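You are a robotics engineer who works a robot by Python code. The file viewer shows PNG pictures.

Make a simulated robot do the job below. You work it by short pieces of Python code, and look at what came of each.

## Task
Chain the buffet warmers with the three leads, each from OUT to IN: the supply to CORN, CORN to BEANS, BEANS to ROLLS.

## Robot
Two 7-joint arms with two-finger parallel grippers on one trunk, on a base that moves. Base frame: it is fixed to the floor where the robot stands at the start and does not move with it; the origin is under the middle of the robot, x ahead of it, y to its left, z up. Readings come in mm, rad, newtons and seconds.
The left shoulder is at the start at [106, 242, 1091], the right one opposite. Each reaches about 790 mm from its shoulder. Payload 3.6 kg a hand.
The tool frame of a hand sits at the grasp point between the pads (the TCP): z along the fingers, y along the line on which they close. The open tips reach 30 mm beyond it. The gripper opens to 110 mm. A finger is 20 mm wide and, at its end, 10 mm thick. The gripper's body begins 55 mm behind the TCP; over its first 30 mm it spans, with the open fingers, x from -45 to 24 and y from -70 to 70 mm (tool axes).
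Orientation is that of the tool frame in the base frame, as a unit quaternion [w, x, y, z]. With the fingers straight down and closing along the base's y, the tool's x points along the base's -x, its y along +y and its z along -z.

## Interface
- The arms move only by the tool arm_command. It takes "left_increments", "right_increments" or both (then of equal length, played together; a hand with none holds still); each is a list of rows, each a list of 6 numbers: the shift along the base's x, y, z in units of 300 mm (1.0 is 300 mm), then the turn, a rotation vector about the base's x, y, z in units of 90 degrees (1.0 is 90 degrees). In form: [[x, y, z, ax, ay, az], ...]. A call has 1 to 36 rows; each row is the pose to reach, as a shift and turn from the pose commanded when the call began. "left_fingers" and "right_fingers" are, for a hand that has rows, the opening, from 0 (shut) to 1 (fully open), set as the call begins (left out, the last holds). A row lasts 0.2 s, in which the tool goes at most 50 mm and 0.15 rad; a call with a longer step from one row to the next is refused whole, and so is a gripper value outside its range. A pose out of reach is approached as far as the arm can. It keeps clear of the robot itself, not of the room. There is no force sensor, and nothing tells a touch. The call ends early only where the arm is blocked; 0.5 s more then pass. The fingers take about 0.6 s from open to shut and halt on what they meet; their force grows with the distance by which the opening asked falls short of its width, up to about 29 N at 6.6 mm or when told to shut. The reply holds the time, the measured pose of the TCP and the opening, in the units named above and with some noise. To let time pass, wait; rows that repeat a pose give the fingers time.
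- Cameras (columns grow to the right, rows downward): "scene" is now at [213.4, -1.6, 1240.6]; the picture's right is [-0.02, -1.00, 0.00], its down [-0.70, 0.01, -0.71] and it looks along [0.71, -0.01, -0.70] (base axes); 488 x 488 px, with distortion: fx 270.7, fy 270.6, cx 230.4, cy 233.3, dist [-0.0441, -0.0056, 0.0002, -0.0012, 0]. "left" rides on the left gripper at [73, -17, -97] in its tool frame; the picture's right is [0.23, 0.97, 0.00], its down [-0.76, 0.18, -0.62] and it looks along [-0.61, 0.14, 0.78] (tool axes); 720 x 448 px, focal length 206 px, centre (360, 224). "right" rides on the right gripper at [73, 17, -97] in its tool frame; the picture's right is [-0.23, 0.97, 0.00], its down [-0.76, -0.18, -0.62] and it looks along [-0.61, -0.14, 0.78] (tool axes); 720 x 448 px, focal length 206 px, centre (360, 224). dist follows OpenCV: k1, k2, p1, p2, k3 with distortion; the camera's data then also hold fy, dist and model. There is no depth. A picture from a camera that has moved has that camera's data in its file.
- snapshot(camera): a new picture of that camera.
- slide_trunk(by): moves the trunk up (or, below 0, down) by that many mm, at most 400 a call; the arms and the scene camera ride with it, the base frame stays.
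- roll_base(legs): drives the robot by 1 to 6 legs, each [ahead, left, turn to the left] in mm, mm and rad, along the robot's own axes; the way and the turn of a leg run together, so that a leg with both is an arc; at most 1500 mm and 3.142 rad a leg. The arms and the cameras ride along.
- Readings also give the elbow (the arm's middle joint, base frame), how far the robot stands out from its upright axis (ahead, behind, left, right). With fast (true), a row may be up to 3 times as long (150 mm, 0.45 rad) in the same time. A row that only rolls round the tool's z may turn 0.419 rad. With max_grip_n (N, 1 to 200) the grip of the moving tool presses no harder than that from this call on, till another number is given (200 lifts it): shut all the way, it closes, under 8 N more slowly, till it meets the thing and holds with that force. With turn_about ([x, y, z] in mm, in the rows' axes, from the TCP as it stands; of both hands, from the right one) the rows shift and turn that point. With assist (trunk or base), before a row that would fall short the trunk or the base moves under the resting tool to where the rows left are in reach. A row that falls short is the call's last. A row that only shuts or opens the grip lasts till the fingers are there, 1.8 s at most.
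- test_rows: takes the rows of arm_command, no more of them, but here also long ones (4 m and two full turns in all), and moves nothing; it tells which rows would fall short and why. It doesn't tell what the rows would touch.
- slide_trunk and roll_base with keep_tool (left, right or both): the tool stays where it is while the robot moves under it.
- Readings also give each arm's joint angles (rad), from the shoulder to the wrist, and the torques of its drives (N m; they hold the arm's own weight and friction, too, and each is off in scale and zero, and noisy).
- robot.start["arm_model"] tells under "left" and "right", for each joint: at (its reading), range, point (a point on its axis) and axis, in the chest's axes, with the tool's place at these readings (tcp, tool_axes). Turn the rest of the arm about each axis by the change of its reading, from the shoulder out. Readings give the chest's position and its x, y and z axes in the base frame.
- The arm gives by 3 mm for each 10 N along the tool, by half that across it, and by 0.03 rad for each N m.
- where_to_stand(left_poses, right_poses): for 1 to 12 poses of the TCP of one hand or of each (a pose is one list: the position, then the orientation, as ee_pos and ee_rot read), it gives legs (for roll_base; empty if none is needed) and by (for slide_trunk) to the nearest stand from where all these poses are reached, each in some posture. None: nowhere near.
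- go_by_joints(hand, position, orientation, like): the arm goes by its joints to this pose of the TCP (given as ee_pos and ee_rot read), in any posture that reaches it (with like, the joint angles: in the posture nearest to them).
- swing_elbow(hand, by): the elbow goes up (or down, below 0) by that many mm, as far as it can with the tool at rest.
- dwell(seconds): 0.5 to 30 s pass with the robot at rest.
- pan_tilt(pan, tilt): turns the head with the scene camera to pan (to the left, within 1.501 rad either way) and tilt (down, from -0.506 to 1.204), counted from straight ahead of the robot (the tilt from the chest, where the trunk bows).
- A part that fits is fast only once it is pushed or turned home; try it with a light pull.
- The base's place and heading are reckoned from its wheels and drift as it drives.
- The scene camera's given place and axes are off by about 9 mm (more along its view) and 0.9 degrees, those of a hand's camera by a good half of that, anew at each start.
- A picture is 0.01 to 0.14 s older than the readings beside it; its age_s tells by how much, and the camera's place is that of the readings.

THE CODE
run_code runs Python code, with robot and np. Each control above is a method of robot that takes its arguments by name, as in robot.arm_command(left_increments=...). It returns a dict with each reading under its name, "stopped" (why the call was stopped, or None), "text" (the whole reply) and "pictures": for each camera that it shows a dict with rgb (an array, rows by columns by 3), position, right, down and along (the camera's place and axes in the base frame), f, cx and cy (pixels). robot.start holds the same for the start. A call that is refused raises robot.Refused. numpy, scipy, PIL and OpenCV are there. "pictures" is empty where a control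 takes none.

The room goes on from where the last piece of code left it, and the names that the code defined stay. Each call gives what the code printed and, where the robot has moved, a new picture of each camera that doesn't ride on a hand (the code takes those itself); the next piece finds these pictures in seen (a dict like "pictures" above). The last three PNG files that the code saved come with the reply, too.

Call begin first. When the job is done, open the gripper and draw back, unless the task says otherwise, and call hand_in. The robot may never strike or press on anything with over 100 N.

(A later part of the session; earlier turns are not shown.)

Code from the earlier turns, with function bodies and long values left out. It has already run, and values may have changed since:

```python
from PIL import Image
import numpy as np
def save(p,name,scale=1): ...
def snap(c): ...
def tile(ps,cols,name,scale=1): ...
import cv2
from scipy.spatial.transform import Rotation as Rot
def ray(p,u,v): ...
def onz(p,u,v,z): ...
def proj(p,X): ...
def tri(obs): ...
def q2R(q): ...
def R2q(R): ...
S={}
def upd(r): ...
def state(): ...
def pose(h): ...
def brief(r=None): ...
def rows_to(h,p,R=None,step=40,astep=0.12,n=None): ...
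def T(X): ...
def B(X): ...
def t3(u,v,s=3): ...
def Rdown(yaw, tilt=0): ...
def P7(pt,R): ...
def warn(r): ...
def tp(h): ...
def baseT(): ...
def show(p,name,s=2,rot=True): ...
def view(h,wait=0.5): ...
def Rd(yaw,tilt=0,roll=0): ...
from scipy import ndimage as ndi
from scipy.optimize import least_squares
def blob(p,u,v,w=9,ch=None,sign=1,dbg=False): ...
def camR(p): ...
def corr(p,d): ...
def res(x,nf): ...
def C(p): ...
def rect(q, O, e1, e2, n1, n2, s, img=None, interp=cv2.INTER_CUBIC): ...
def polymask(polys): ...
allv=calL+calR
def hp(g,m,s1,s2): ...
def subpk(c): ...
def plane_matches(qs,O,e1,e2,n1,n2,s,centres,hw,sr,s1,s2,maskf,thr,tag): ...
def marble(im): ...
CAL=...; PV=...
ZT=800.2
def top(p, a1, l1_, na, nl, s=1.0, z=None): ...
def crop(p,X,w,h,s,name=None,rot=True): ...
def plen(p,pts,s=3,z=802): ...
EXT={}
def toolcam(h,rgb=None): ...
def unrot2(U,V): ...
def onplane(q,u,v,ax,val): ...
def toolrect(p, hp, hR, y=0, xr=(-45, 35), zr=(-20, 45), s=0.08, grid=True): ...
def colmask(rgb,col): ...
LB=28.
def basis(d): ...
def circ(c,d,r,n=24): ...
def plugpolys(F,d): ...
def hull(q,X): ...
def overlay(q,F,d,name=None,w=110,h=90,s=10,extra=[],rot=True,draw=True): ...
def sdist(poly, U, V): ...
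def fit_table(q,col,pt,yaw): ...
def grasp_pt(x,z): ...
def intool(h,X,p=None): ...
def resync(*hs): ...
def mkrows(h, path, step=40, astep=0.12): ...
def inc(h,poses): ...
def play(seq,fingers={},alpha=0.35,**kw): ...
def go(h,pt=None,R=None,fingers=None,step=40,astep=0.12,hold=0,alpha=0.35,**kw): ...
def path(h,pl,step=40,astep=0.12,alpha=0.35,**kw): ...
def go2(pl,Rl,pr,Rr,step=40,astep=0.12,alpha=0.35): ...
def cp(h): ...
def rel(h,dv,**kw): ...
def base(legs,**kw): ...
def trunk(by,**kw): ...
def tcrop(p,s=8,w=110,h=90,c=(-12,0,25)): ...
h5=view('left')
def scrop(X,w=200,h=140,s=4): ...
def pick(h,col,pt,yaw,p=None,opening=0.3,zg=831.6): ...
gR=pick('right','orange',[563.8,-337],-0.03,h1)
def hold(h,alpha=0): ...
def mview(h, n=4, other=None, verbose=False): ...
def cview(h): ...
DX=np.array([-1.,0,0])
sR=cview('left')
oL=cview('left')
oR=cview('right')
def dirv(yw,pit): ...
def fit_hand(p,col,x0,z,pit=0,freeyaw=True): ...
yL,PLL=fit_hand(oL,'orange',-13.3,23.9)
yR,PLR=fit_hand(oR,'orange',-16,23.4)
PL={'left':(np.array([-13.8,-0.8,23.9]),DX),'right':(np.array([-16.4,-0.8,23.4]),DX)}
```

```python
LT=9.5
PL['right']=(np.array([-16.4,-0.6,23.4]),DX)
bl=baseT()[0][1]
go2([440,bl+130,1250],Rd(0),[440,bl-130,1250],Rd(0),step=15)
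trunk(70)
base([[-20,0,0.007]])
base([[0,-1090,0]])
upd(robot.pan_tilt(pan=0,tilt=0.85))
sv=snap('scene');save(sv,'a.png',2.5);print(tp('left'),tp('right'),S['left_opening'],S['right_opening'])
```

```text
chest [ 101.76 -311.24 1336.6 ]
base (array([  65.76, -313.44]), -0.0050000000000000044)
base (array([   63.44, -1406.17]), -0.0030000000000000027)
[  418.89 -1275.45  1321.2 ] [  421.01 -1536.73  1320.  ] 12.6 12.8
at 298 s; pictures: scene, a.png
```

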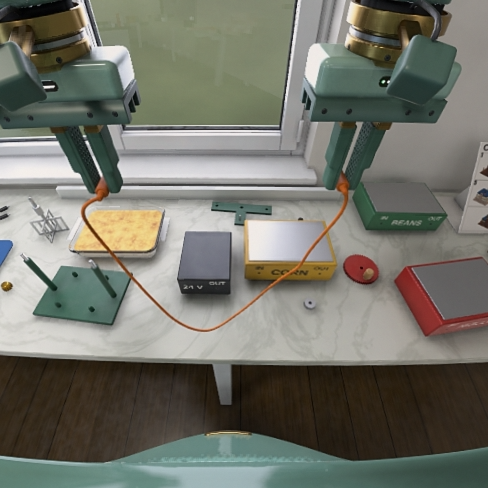

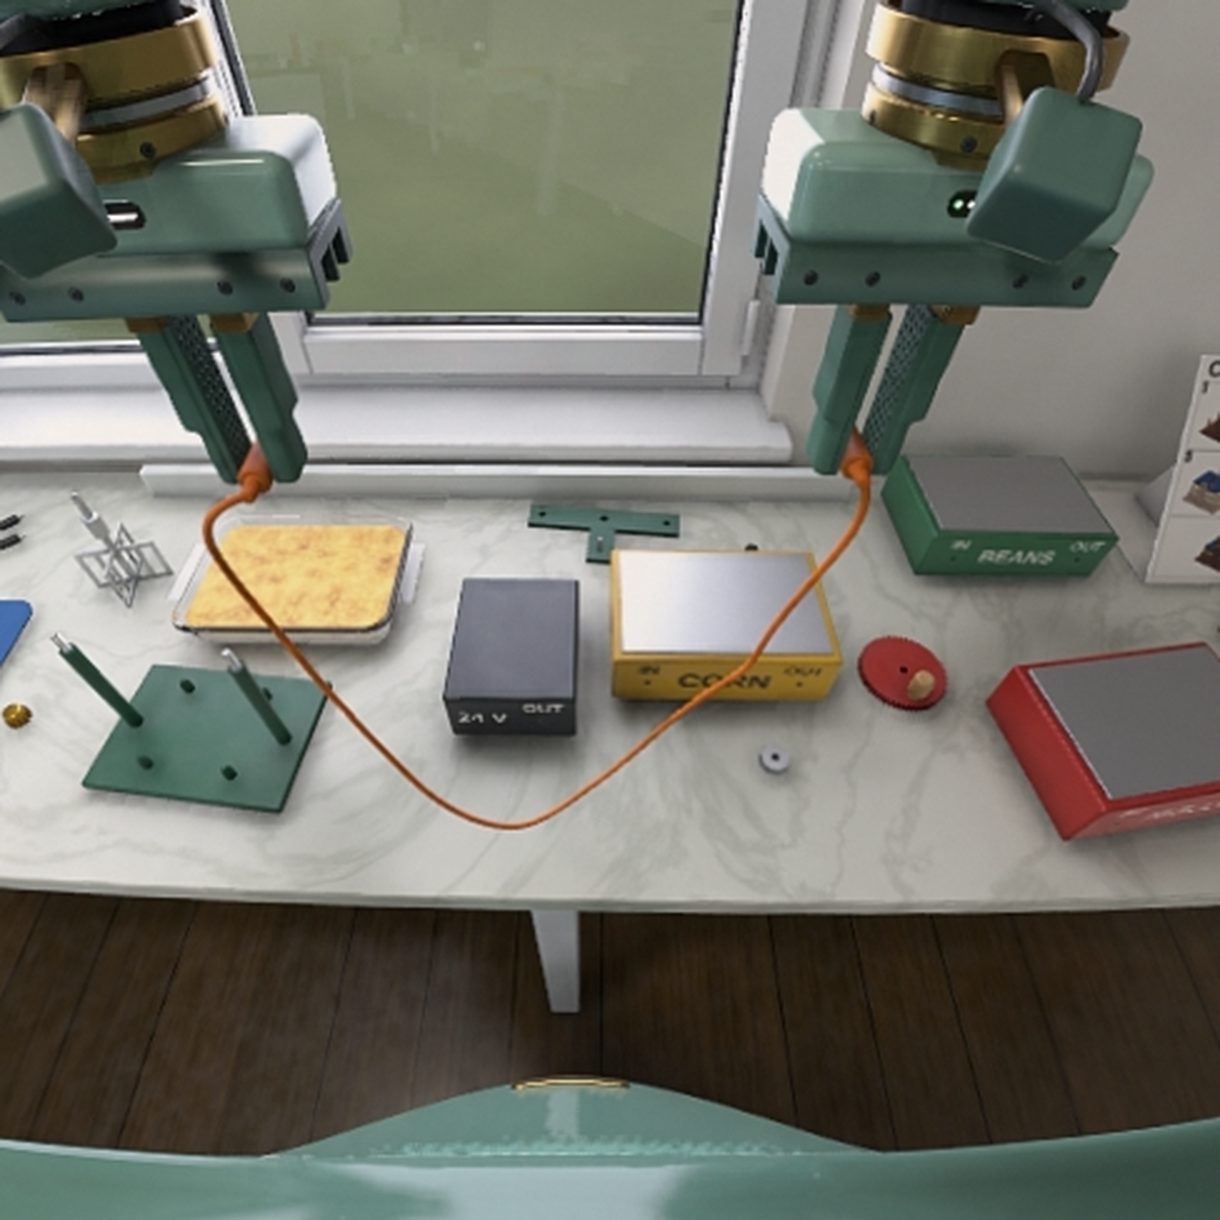

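```python
go2([490,-1190,1320],Rd(0),[490,-1570,1320],Rd(0),step=12)
trunk(-200)
go2([490,-1190,1000],Rd(0),[490,-1570,1000],Rd(0),step=12)
upd(robot.pan_tilt(pan=0,tilt=0.9))
save(snap('scene'),'b.png',2)
go('left',[505,-1300,920],Rd(0),step=12)
SV=[cview('left')]
show(SV[0],'a.png');brief()
```

```text
chest [  134.15 -1406.82  1138.3 ]
t 310.3 stopped None base [458.9, -1330.7, 0.284]
  left [852.3, -1103.6, 920.5] [-0.001, -0.146, 0.989, 0.0] open 12.6 q [2.061, 0.515, -1.997, 1.993, 2.119, -1.443, 1.824]
  right [912.8, -1368.8, 998.5] [-0.001, -0.142, 0.99, 0.001] open 12.8 q [2.285, 0.707, -1.991, 2.103, 2.347, -1.576, 1.738]
at 310 s; pictures: scene, b.png, a.png
```

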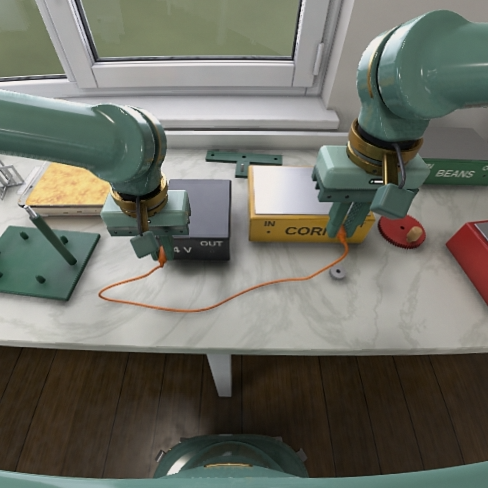

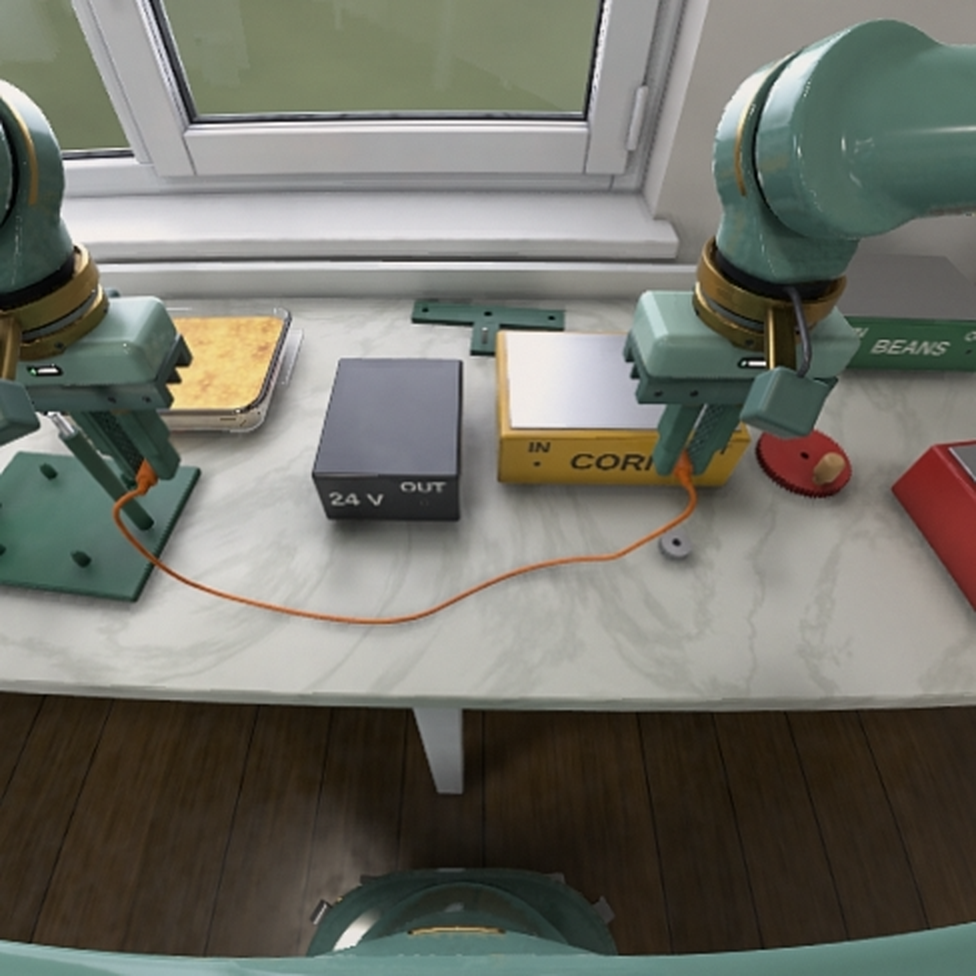

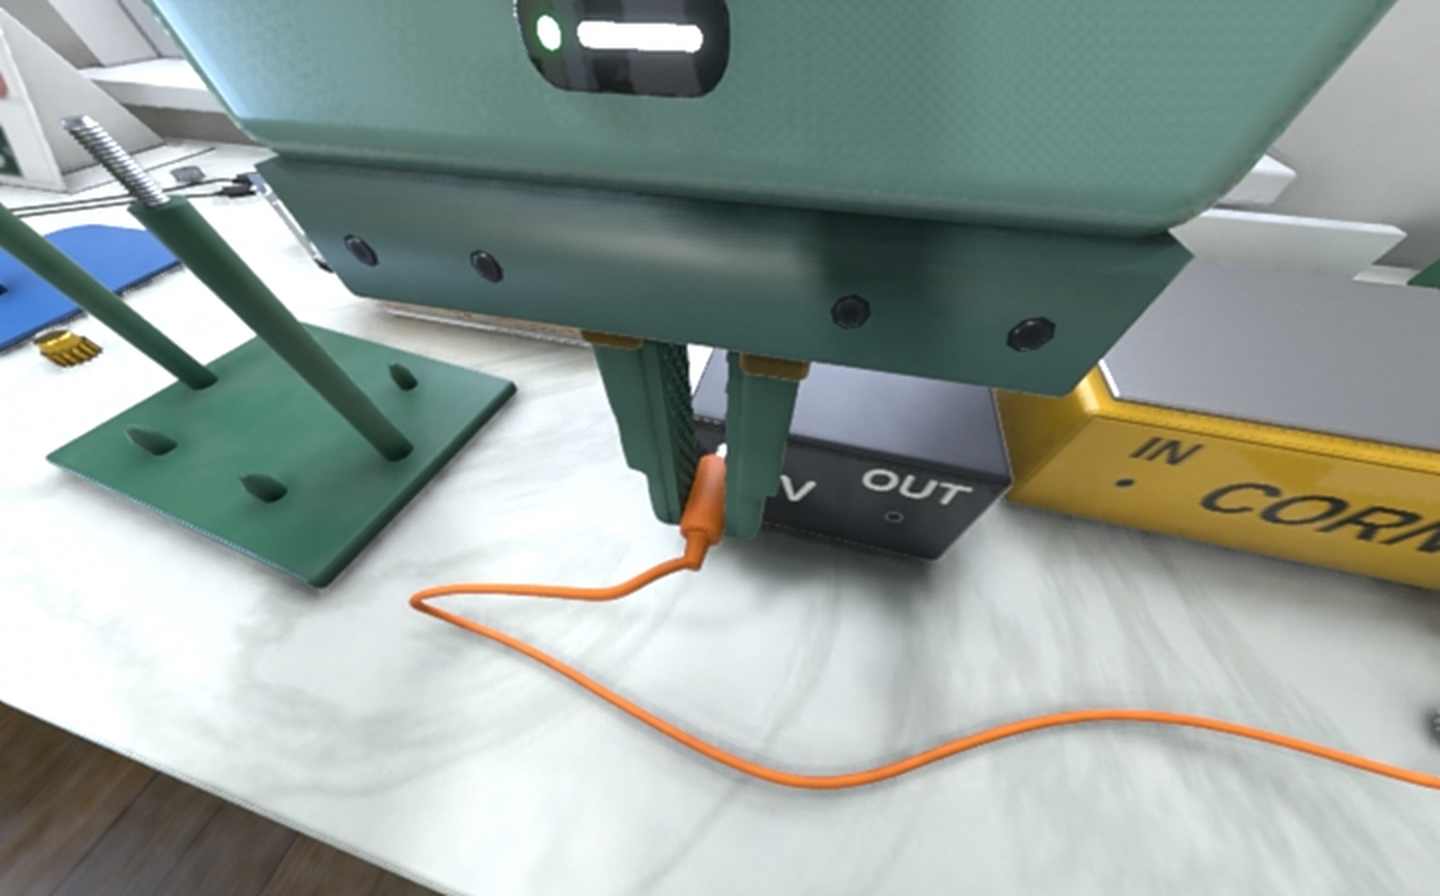

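```python
def nrm(yaw): return B([np.cos(yaw),np.sin(yaw),0])
def facerect(q,X,yaw,w=30,h=30,s=0.15):
    e1=B([np.sin(yaw),-np.cos(yaw),0]);e2=np.array([0,0,-1.]);n1=int(w/s)|1;n2=int(h/s)|1
    O=X-e1*s*(n1//2)-e2*s*(n2//2)
    return rect(q,O,e1,e2,n1,n2,s),O,e1,e2
def findsock(p,X,yaw,kind,sr=6):
    q=C(p);s=0.15;im,O,e1,e2=facerect(q,X,yaw,2*sr+12,2*sr+12,s)
    g=im.astype(np.float32).max(2) if kind=='disc' else im.astype(np.float32).mean(2)
    yy,xx=np.mgrid[-38:39,-38:39]*s;r=np.hypot(xx,yy)
    t=(1/(1+np.exp(-(r-2.9)/0.4)) if kind=='disc' else np.exp(-((r-3.5)/0.7)**2)-0.3*(r<2.8)).astype(np.float32)
    c=cv2.matchTemplate(g,t,cv2.TM_CCOEFF_NORMED)
    iy,ix=np.unravel_index(np.argmax(c),c.shape)
    Y=O+e1*s*(ix+38)+e2*s*(iy+38)
    im=im.copy()
    if kind=='ring': im=np.clip((im-np.percentile(im,2))*3.0,0,255).astype(np.uint8)
    cv2.circle(im,(int(ix+38),int(iy+38)),1,(255,0,0),-1);cv2.circle(im,(int(ix+38),int(iy+38)),32,(0,255,0),1)
    return proj(q,Y)[0],float(c[iy,ix]),Y,im
def locate(views,X,yaw,kind,sr=10,name='a.png',thr=0.55):
    for it in range(2):
        ob=[];ims=[];sc=[]
        for p in views:
            uv,c,Y,im=findsock(p,X,yaw,kind,sr if it==0 else 5);ims.append(im);sc.append(round(c,2))
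            if c>thr: ob.append((C(p),*uv))
        # rays + prior on the height
        A=np.zeros((3,3));b=np.zeros(3)
        for q,u,v in ob:
            o,d=ray(q,u,v);M=(np.eye(3)-np.outer(d,d))/0.6**2;A+=M;b+=M@o
        Xf=np.linalg.solve(A,b) if len(ob)>1 else X
        A[2,2]+=1/0.4**2;b[2]+=840.15/0.4**2
        X=np.linalg.solve(A,b)
    print('scores',sc,'free',T(Xf),'with z prior',T(X))
    print([T(onz(q,u,v,X[2])).round(1).tolist()[:2] for q,u,v in ob])
    tile(ims,len(ims),name,2)
    return X
X=onz(C(SV[0]),*unrot2(894,517),840.15);print(T(X));s=T(X)
for dv in([-60,45,35],[-62,-50,30],[-50,32,22],[-70,-35,60]):
    go('left',s+dv,Rd(0),step=15);SV.append(cview('left'))
XS=locate(SV,X,-0.01,'ring')
tile([top(p,s[0]+40,s[1]+130,90,200,0.25,z=880.2) for p in (SV[0],SV[4])]+[top(p,s[0]+40,s[1]+130,90,200,0.25,z=ZT+2) for p in (SV[0],SV[4])],2,'b.png')
```

```text
[  548.27 -1379.68   840.15]
scores [0.83, 0.88, 0.15, 0.88, 0.2] free [  546.42 -1378.24   843.13] with z prior [  548.88 -1378.83   840.27]
[[548.4, -1379.4], [549.5, -1378.7], [549.1, -1378.5]]
at 319 s; pictures: scene, a.png, b.png
```

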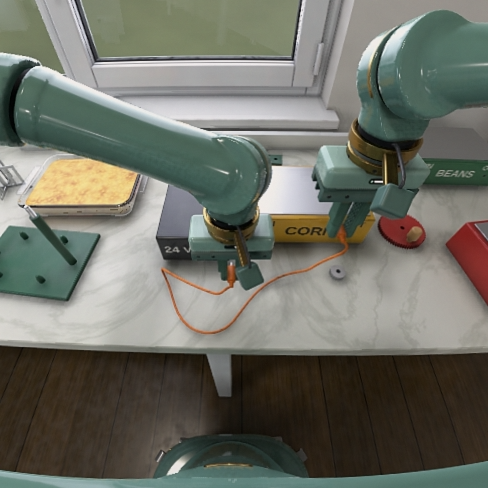

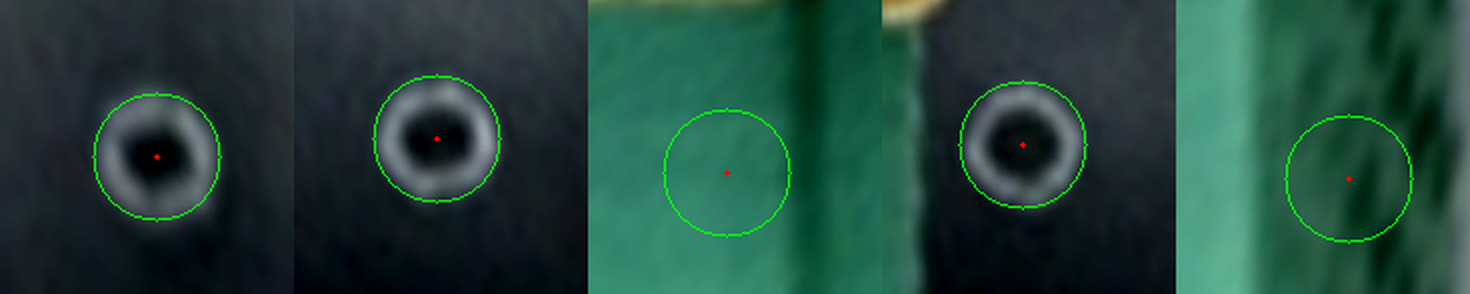

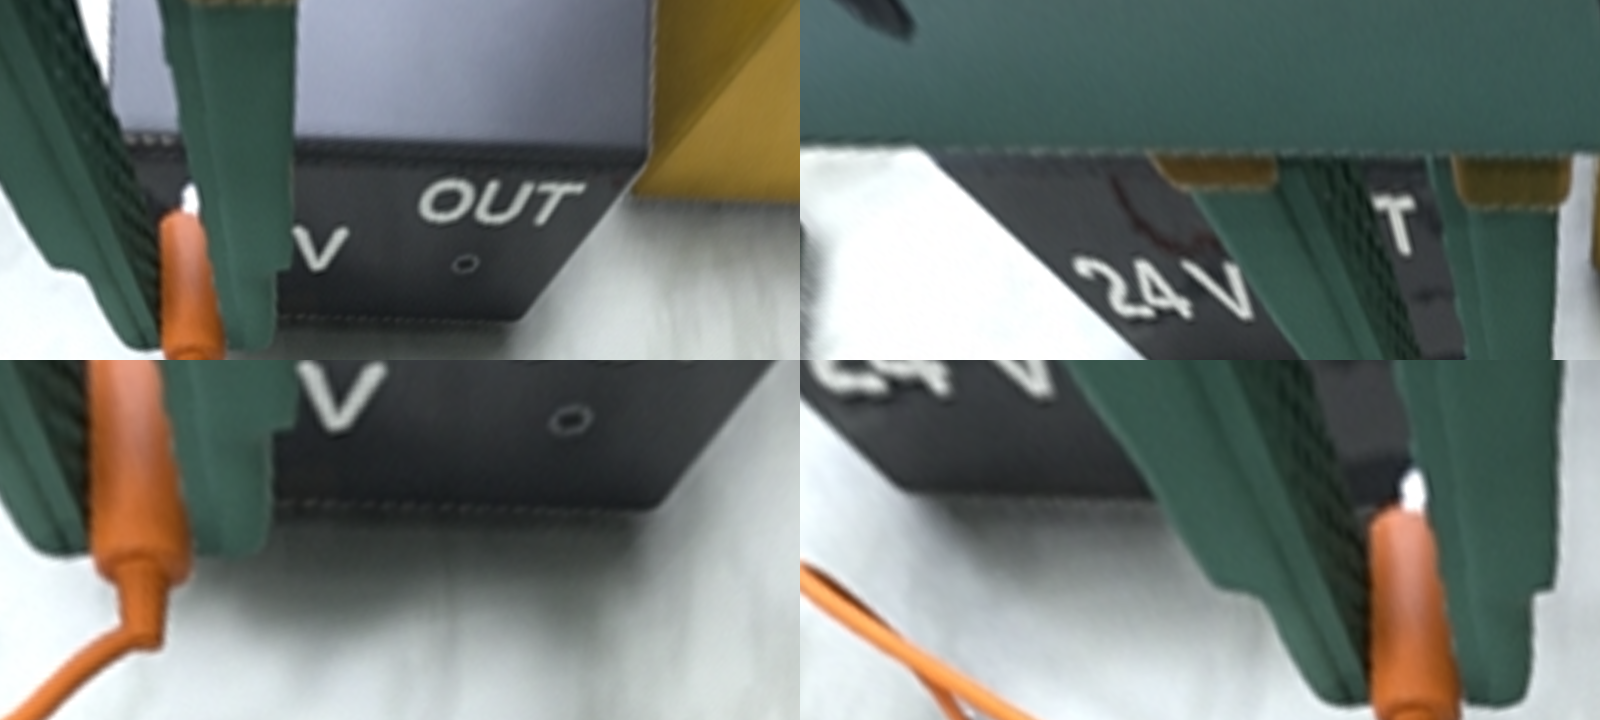

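```python
ob=[];ims=[]
for i in(2,3,4,9,12+1,12+3,12+10):
    p=allv[i];q=corr(p,CAL[p['hand']]+PV[i])
    uv,c,Y,im=findsock(p,B([559,-1367,840]),-0.02,'ring',14);print(i,round(c,2),T(Y));ims.append(im)
    if c>0.6: ob.append((q,*uv))
X,e=tri(ob);print(T(X),e)
tile(ims,7,'a.png')
```

```text
2 0.78 [  558.82 -1375.85   842.85]
3 0.88 [  558.88 -1373.     840.9 ]
4 0.79 [  558.9  -1372.25   841.5 ]
9 0.81 [  558.86 -1374.2    841.35]
13 0.6 [  558.85 -1374.35   841.95]
15 0.83 [  558.88 -1373.     841.95]
22 0.91 [  558.84 -1375.1    842.7 ]
[  560.12 -1372.14   840.28] [0.3, 0.2, 0.3, 0.0, 0.2, 0.1, 0.1]
at 319 s; pictures: a.png
```

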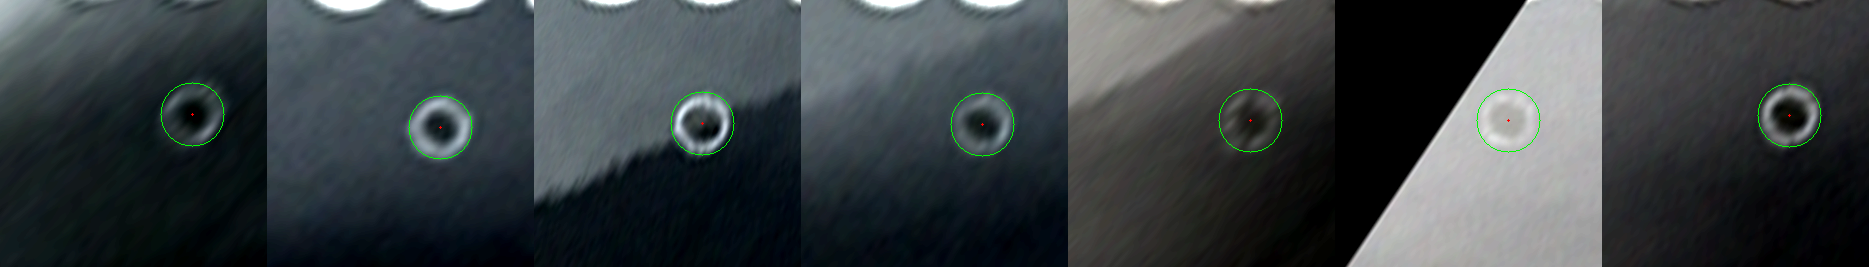

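```python
def tiptool(h): F,d=PL[h];return F+LT*d
def Rins(h,yaw):
    F,d=PL[h];return Rd(yaw,np.arcsin(d[2]))
def tcp_for(h,X,yaw,gap,dl=0,dz=0):
    R=Rins(h,yaw);n=nrm(yaw);lat=B([-np.sin(yaw),np.cos(yaw),0])
    return T(X-n*gap+lat*dl+[0,0,dz]-R.apply(tiptool(h))),R
def tiperr(h,X,yaw,p=None):
    pp,R=(p['tp'],p['tR']) if p else pose(h)
    v=T(pp+R.apply(tiptool(h))-X);c,s=np.cos(yaw),np.sin(yaw)
    return np.array([v[0]*c+v[1]*s,-v[0]*s+v[1]*c,v[2]])
def ivis(p,X,yaw,s=12,w=80,h=70,draw=True):
    hh=p['hand'];F,d=PL[hh];q=C(p)
    Fw=p['tp']+p['tR'].apply(F);dw=p['tR'].apply(d)
    c=circ(X,nrm(yaw),4.3);ex=[c,circ(X,nrm(yaw),0.2)]
    u,v=proj(q,Fw+LT*dw)[0];x0,y0=int(u-w/2),int(v-h/2)
    im=np.array(Image.fromarray(q['rgb']).crop((x0,y0,x0+w,y0+h)).resize((w*s,h*s),Image.BICUBIC))
    im=(255*(im/255.)**0.7).astype(np.uint8)
    f=lambda P:((P-[x0,y0]+0.5)*s-0.5)
    if draw:
        for Y in plugpolys(Fw,dw)[::2]: cv2.polylines(im,[np.round(f(hull(q,Y))*8).astype(np.int32)],True,(0,255,0),1,cv2.LINE_AA,3)
        for Y in ex: cv2.polylines(im,[np.round(f(proj(q,Y))*8).astype(np.int32)],True,(255,0,255),1,cv2.LINE_AA,3)
    return np.ascontiguousarray(np.rot90(im,2))
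YS=-0.028
go('left',*tcp_for('left',XS,YS,25),step=12)
go('left',*tcp_for('left',XS,YS,8),step=6)
p=cview('left');print(tiperr('left',XS,YS,p))
tile([ivis(p,XS,YS),ivis(p,XS,YS,draw=False)],2,'a.png');show(p,'b.png')
```

```text
[-8.2   0.27 -1.35]
at 322 s; pictures: scene, a.png, b.png
```

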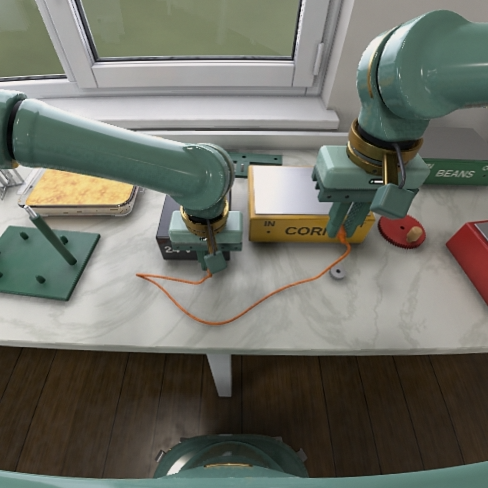

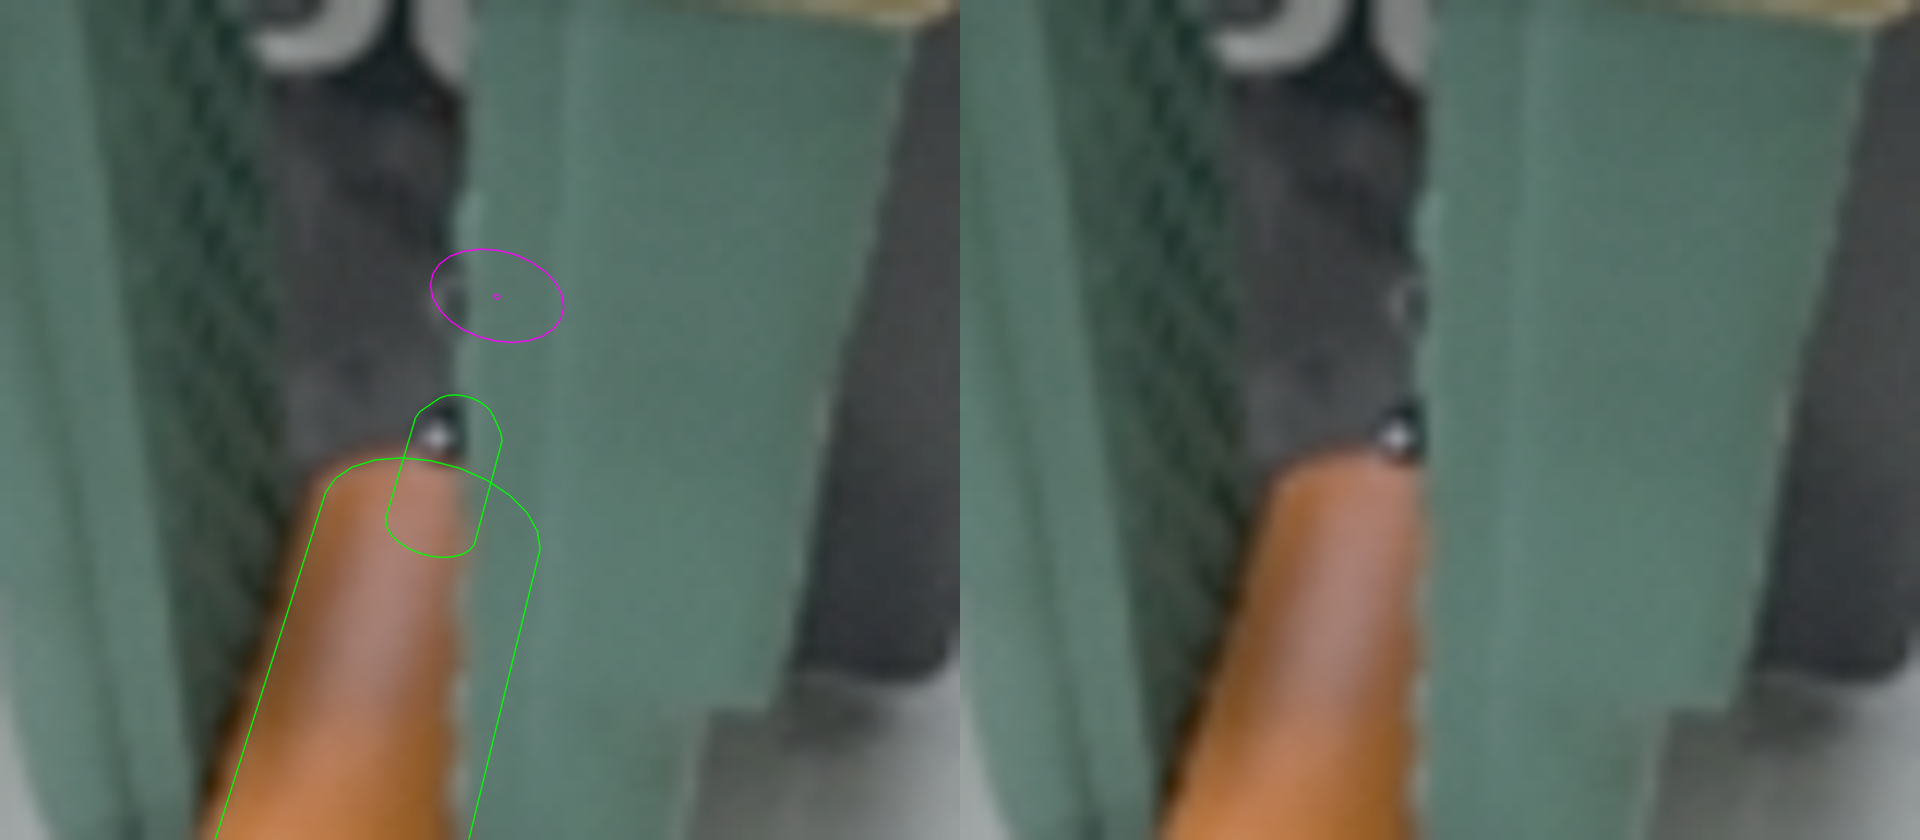

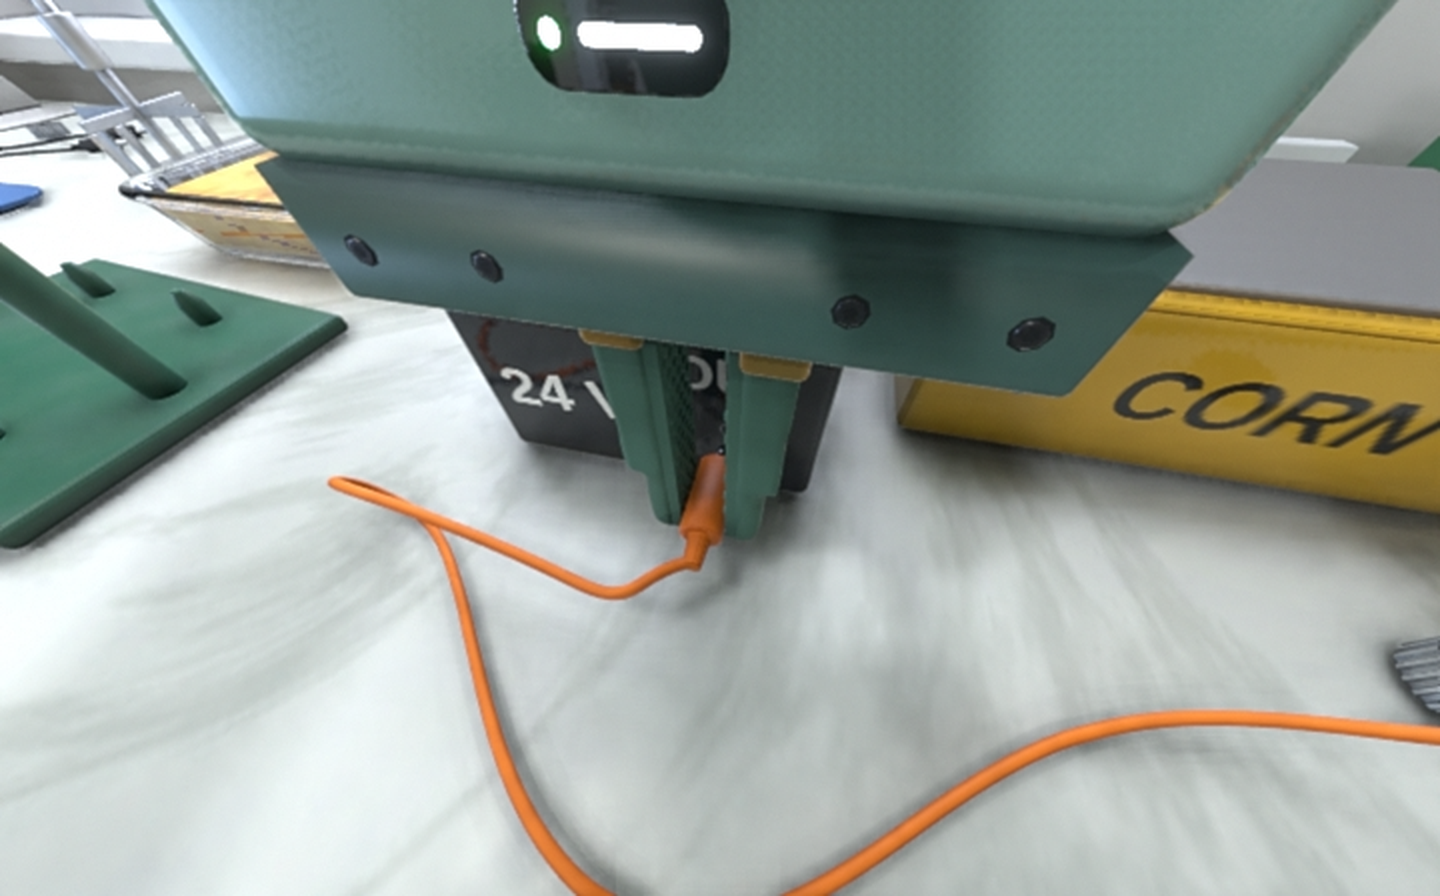

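```python
def gripmask(h):
    if h=='left': polys=[[(130,0),(250,165),(360,305),(578,340),(622,470),(650,525),(672,590),(725,590),(762,545),(785,495),(812,378),(1080,402),(1200,255),(1410,0)]]
    else: polys=[[(60,0),(292,290),(385,410),(615,385),(645,470),(668,540),(710,570),(760,570),(780,520),(803,465),(835,350),(1030,318),(1098,200),(1215,0)]]
    return np.rot90(polymask(polys),2).copy()
GM={h:gripmask(h) for h in('left','right')}
def shifted(q,dv):
    q=dict(q);q['position']=q['position']+dv;return q
def face_adv(ref,cur,X,yaw,span,guess,dof=2):
    # translation of the camera against the face between ref and cur (orientation taken as unchanged)
    q0=C(ref);q1=dict(q0);q1['rgb']=cur['rgb'];h=ref['hand'];s=0.5
    n=nrm(yaw);lat=B([-np.sin(yaw),np.cos(yaw),0]);e1=-lat;e2=np.array([0,0,-1.])
    O=X+lat*span[0]+[0,0,34];n1=int((span[0]-span[1])/s);n2=int(62/s)
    def im(q):
        g=rect(q,O,e1,e2,n1,n2,s).astype(np.float32)[...,:2].mean(2);m=rect(q,O,e1,e2,n1,n2,s,GM[h],cv2.INTER_NEAREST)>0
        m&=rect(q,O,e1,e2,n1,n2,s,(colmask(q['rgb'],LEADCOL)<0.35).astype(np.uint8)*255,cv2.INTER_NEAREST)>0 if LEADCOL=='blue' else True
        return g,m
    g0,m0=im(q0);g1,m1=im(shifted(q1,n*guess));m=ndi.binary_erosion(m0&m1,iterations=4)
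    a=hp(g0,m,1.5,8)
    def rs(y):
        g,_=im(shifted(q1,n*(y[0]-100)+lat*(y[1]-100)+([0,0,y[2]-100] if dof==3 else 0)));return (hp(g,m,1.5,8)-a)[m]
    best=min(((np.abs(rs([100+guess+k,100,100])).mean(),k) for k in np.arange(-6,6.1,1.5)))[1]
    so=least_squares(rs,np.array([100+guess+best,100,100.])[:dof],diff_step=2e-3,loss='soft_l1',f_scale=0.05)
    return so.x-100
LEADCOL='orange'
def plugslip(ref,cur):
    h=ref['hand'];q=toolcam(h);F,d=PL[h];u,v=proj(q,F-(LB+3)*d)[0];u,v=int(u),int(v)
    a=ref['rgb'][v-9:v+10,u-9:u+10].astype(np.float32);b=cur['rgb'][v-17:v+18,u-17:u+18].astype(np.float32)
    r=subpk(cv2.matchTemplate(b,a,cv2.TM_CCOEFF_NORMED))
    return None if r is None else (round(r[0]-8,1),round(r[1]-8,1),round(float(r[2]),2))
def stepin(h,X,yaw,gap,ref,gap0,span,dl=0,dz=0,step=2):
    go(h,*tcp_for(h,X,yaw,gap,dl,dz),step=step,alpha=0)
    p=cview(h);adv=face_adv(ref,p,X,yaw,span,gap0-gap)
    print('gap cmd',gap,'read',tiperr(h,X,yaw,p),'face: gap',round(gap0-adv[0],2),'lat',round(adv[1],2),'slip',plugslip(ref,p),'tq',S[h+'_joint torques'][:5],'open',S[h+'_opening'])
    return p
go('left',*tcp_for('left',XS,YS,5),step=3)
ref=cview('left');print(tiperr('left',XS,YS,ref),S['left_joint torques'])
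sc0=snap('scene')
p=stepin('left',XS,YS,1.5,ref,5,(100,-30))
tile([ivis(p,XS,YS),ivis(p,XS,YS,draw=False)],2,'a.png')
```

```text
[-4.14  0.4   0.21] [14.32, 0.21, 5.75, -0.86, 0.16, 0.04, 0.04]
gap cmd 1.5 read [-2.26  0.19  0.33] face: gap 2.33 lat -0.1 slip (np.float64(-0.0), np.float64(-0.1), 0.99) tq [14.21, 0.91, 5.77, -0.73, 0.14] open 12.6
at 324 s; pictures: scene, a.png
```

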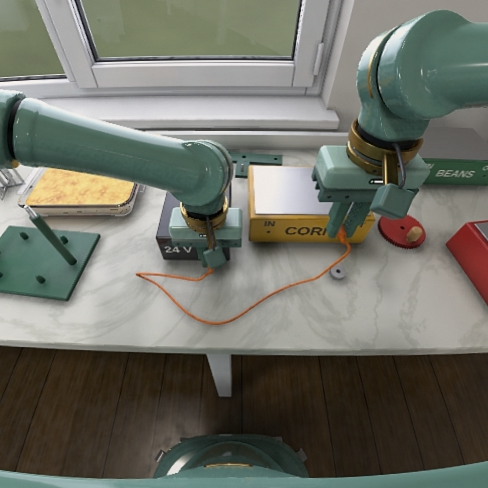

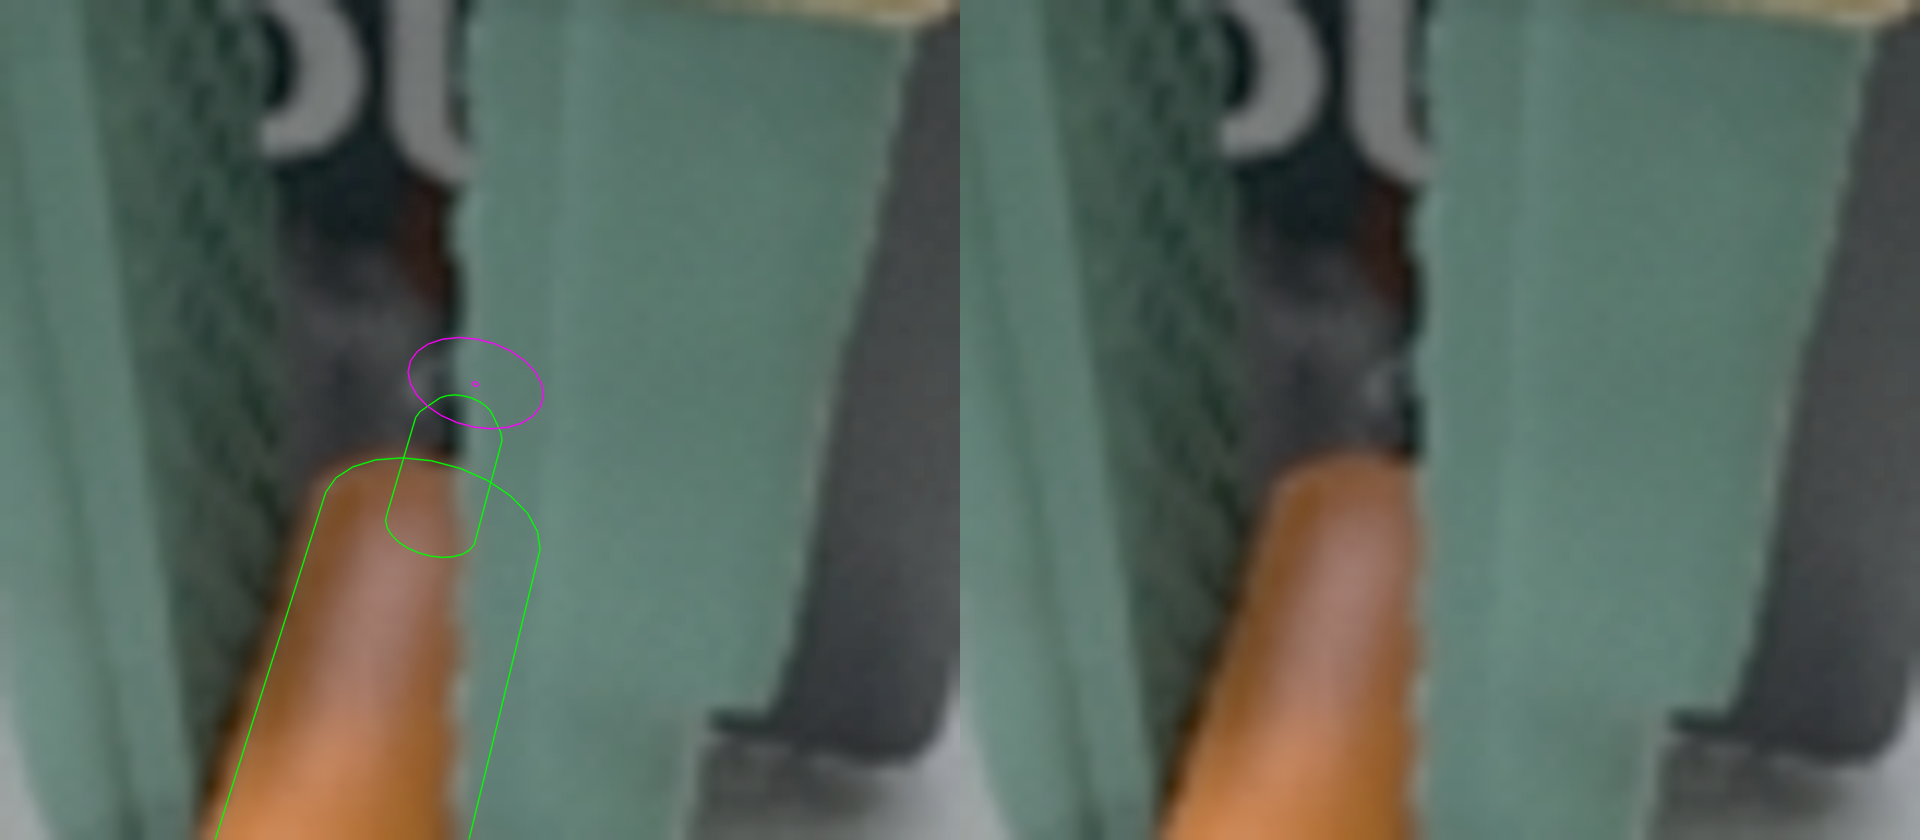

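```python
AM=robot.start['arm_model']
def jac(h,X):
    m=AM[h];q=np.array(S[h+'_joint angles'])-np.array(m['at'])
    R=Rot.identity();t=np.zeros(3);ax=[];pt=[]
    for i in range(7):
        a=R.apply(m['axis'][i]);p=R.apply(m['point'][i])+t;ax.append(a);pt.append(p)
        Ri=Rot.from_rotvec(a/np.linalg.norm(a)*q[i]);t=Ri.apply(t-p)+p;R=Ri*R
    Cx=np.array(S['chest axes']).T;c=np.array(S['chest position'])
    return np.array([np.cross(Cx@a,(X-(Cx@p+c))/1000) for a,p in zip(ax,pt)])
def force(h,tq0):
    pp,R=pose(h);J=jac(h,pp+R.apply(tiptool(h)));d=np.array(S[h+'_joint torques'])-tq0
    w=1/np.array([0.7,0.7,0.4,0.4,0.08,0.08,0.08])
    return T(np.linalg.lstsq(J*w[:,None],d*w,rcond=None)[0]).round(1)   # force that the hand exerts
def stepin(h,X,yaw,gap,ref,gap0,span,dl=0,dz=0,step=2):
    go(h,*tcp_for(h,X,yaw,gap,dl,dz),step=step,alpha=0)
    p=cview(h);adv=face_adv(ref,p,X,yaw,span,gap0-gap);p['gap']=gap0-adv[0];p['F']=force(h,TQ0)
    sl=plugslip(ref,p)
    print('cmd',gap,'read',tiperr(h,X,yaw,p).round(1),'face gap',round(p['gap'],1),'lat',round(adv[1],1),'slip',None if sl is None else [float(v) for v in sl],'F',p['F'],'open',S[h+'_opening'])
    return p
TQ0=np.array(S['left_joint torques'])
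for g in(-0.5,-2.5,-4.5):
    p=stepin('left',XS,YS,g,ref,5,(100,-30))
    if p['gap']-g>2.5 or np.linalg.norm(p['F'])>15: break
tile([ivis(p,XS,YS),ivis(p,XS,YS,draw=False)],2,'a.png')
```

```text
cmd -0.5 read [-0.2 -0.3  1.2] face gap 0.6 lat 0.2 slip [-0.0, -0.1, 0.98] F [-0.2 -0.2 -1.1] open 12.6
cmd -2.5 read [ 1.  -0.5  0.4] face gap -1.1 lat 0.3 slip [0.0, -0.1, 0.98] F [ 2.5 -0.1  0.9] open 12.6
cmd -4.5 read [2.2 0.5 0.8] face gap -2.4 lat 0.2 slip [0.0, -0.2, 0.97] F [ 5.2 -1.1 -1.1] open 12.6
at 327 s; pictures: scene, a.png
```

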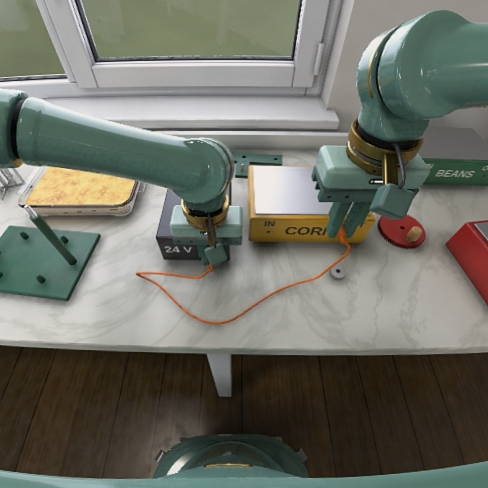

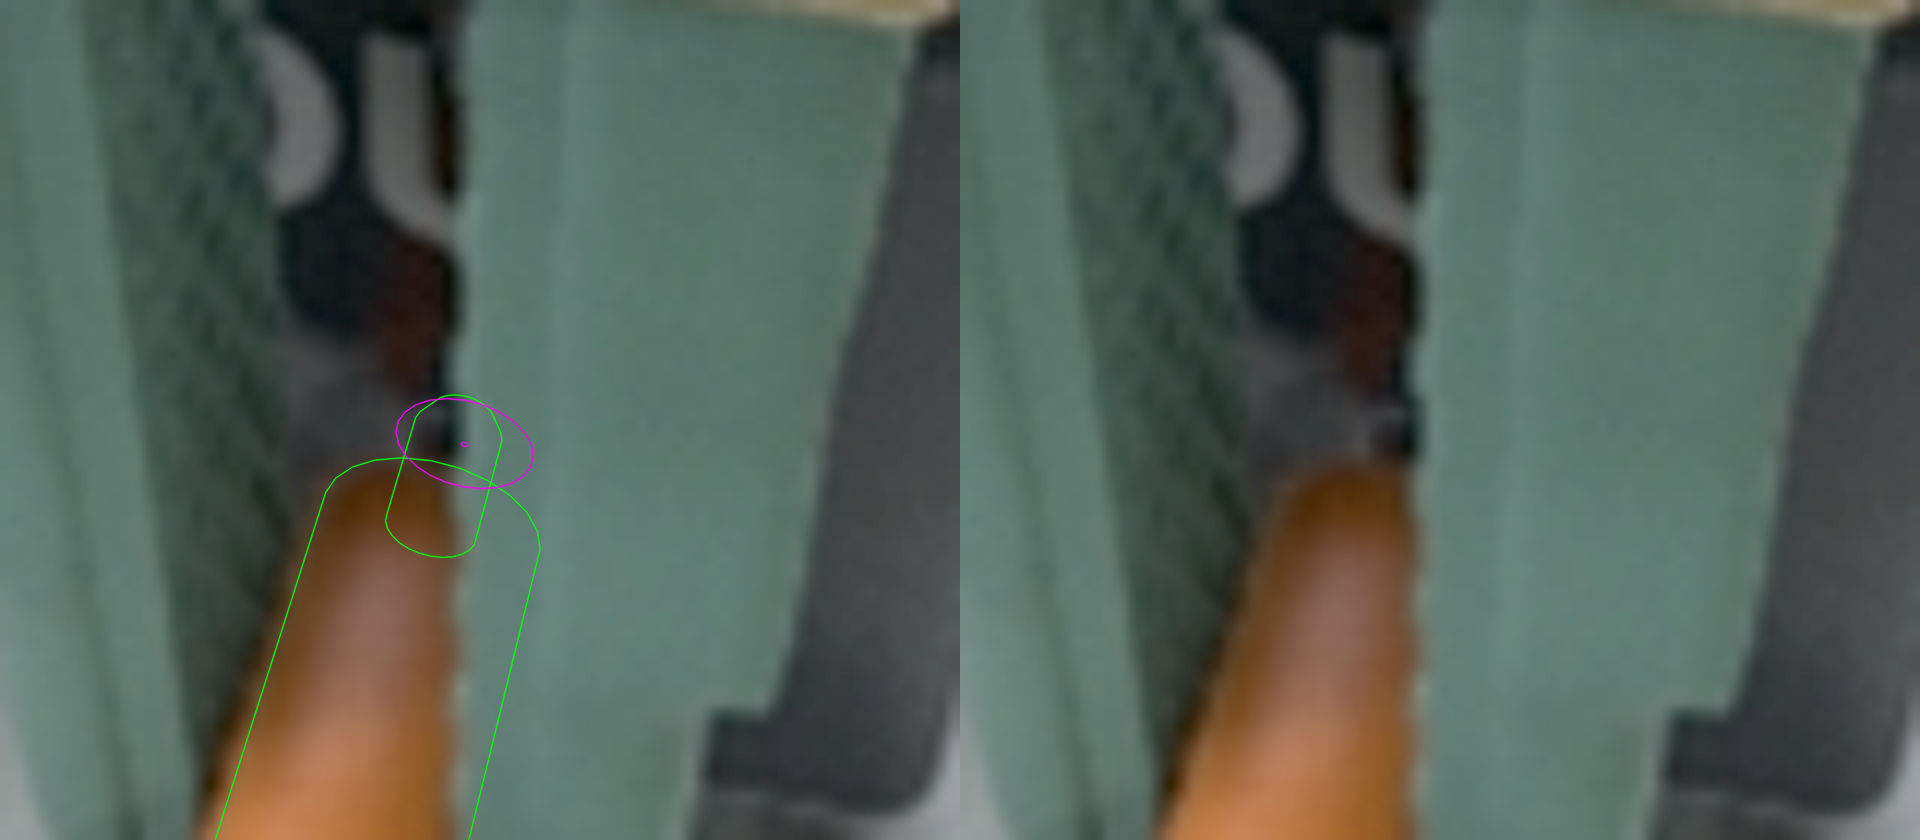

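```python
for g in(-6.5,-8.5,-10.5,-12.5):
    p=stepin('left',XS,YS,g,ref,5,(100,-30))
    if p['gap']-g>4.5 or np.linalg.norm(p['F'])>18: break
sc1=snap('scene')
tile([ivis(p,XS,YS),ivis(p,XS,YS,draw=False)],2,'a.png')
tile([crop(sc0,XS,160,120,5),crop(sc1,XS,160,120,5)],2,'b.png')
```

```text
cmd -6.5 read [3.8 0.6 0.9] face gap -3.3 lat 0.2 slip [0.0, -0.2, 0.97] F [ 6.5 -1.3 -0.4] open 12.6
cmd -8.5 read [4.  0.1 1. ] face gap -4.2 lat 0.2 slip [-0.0, -0.2, 0.97] F [ 9.9 -2.3 -1.2] open 12.6
cmd -10.5 read [5.1 0.1 0.5] face gap -5.1 lat 0.2 slip [0.0, -0.2, 0.97] F [12.4 -3.1 -1.8] open 12.6
at 330 s; pictures: scene, a.png, b.png
```

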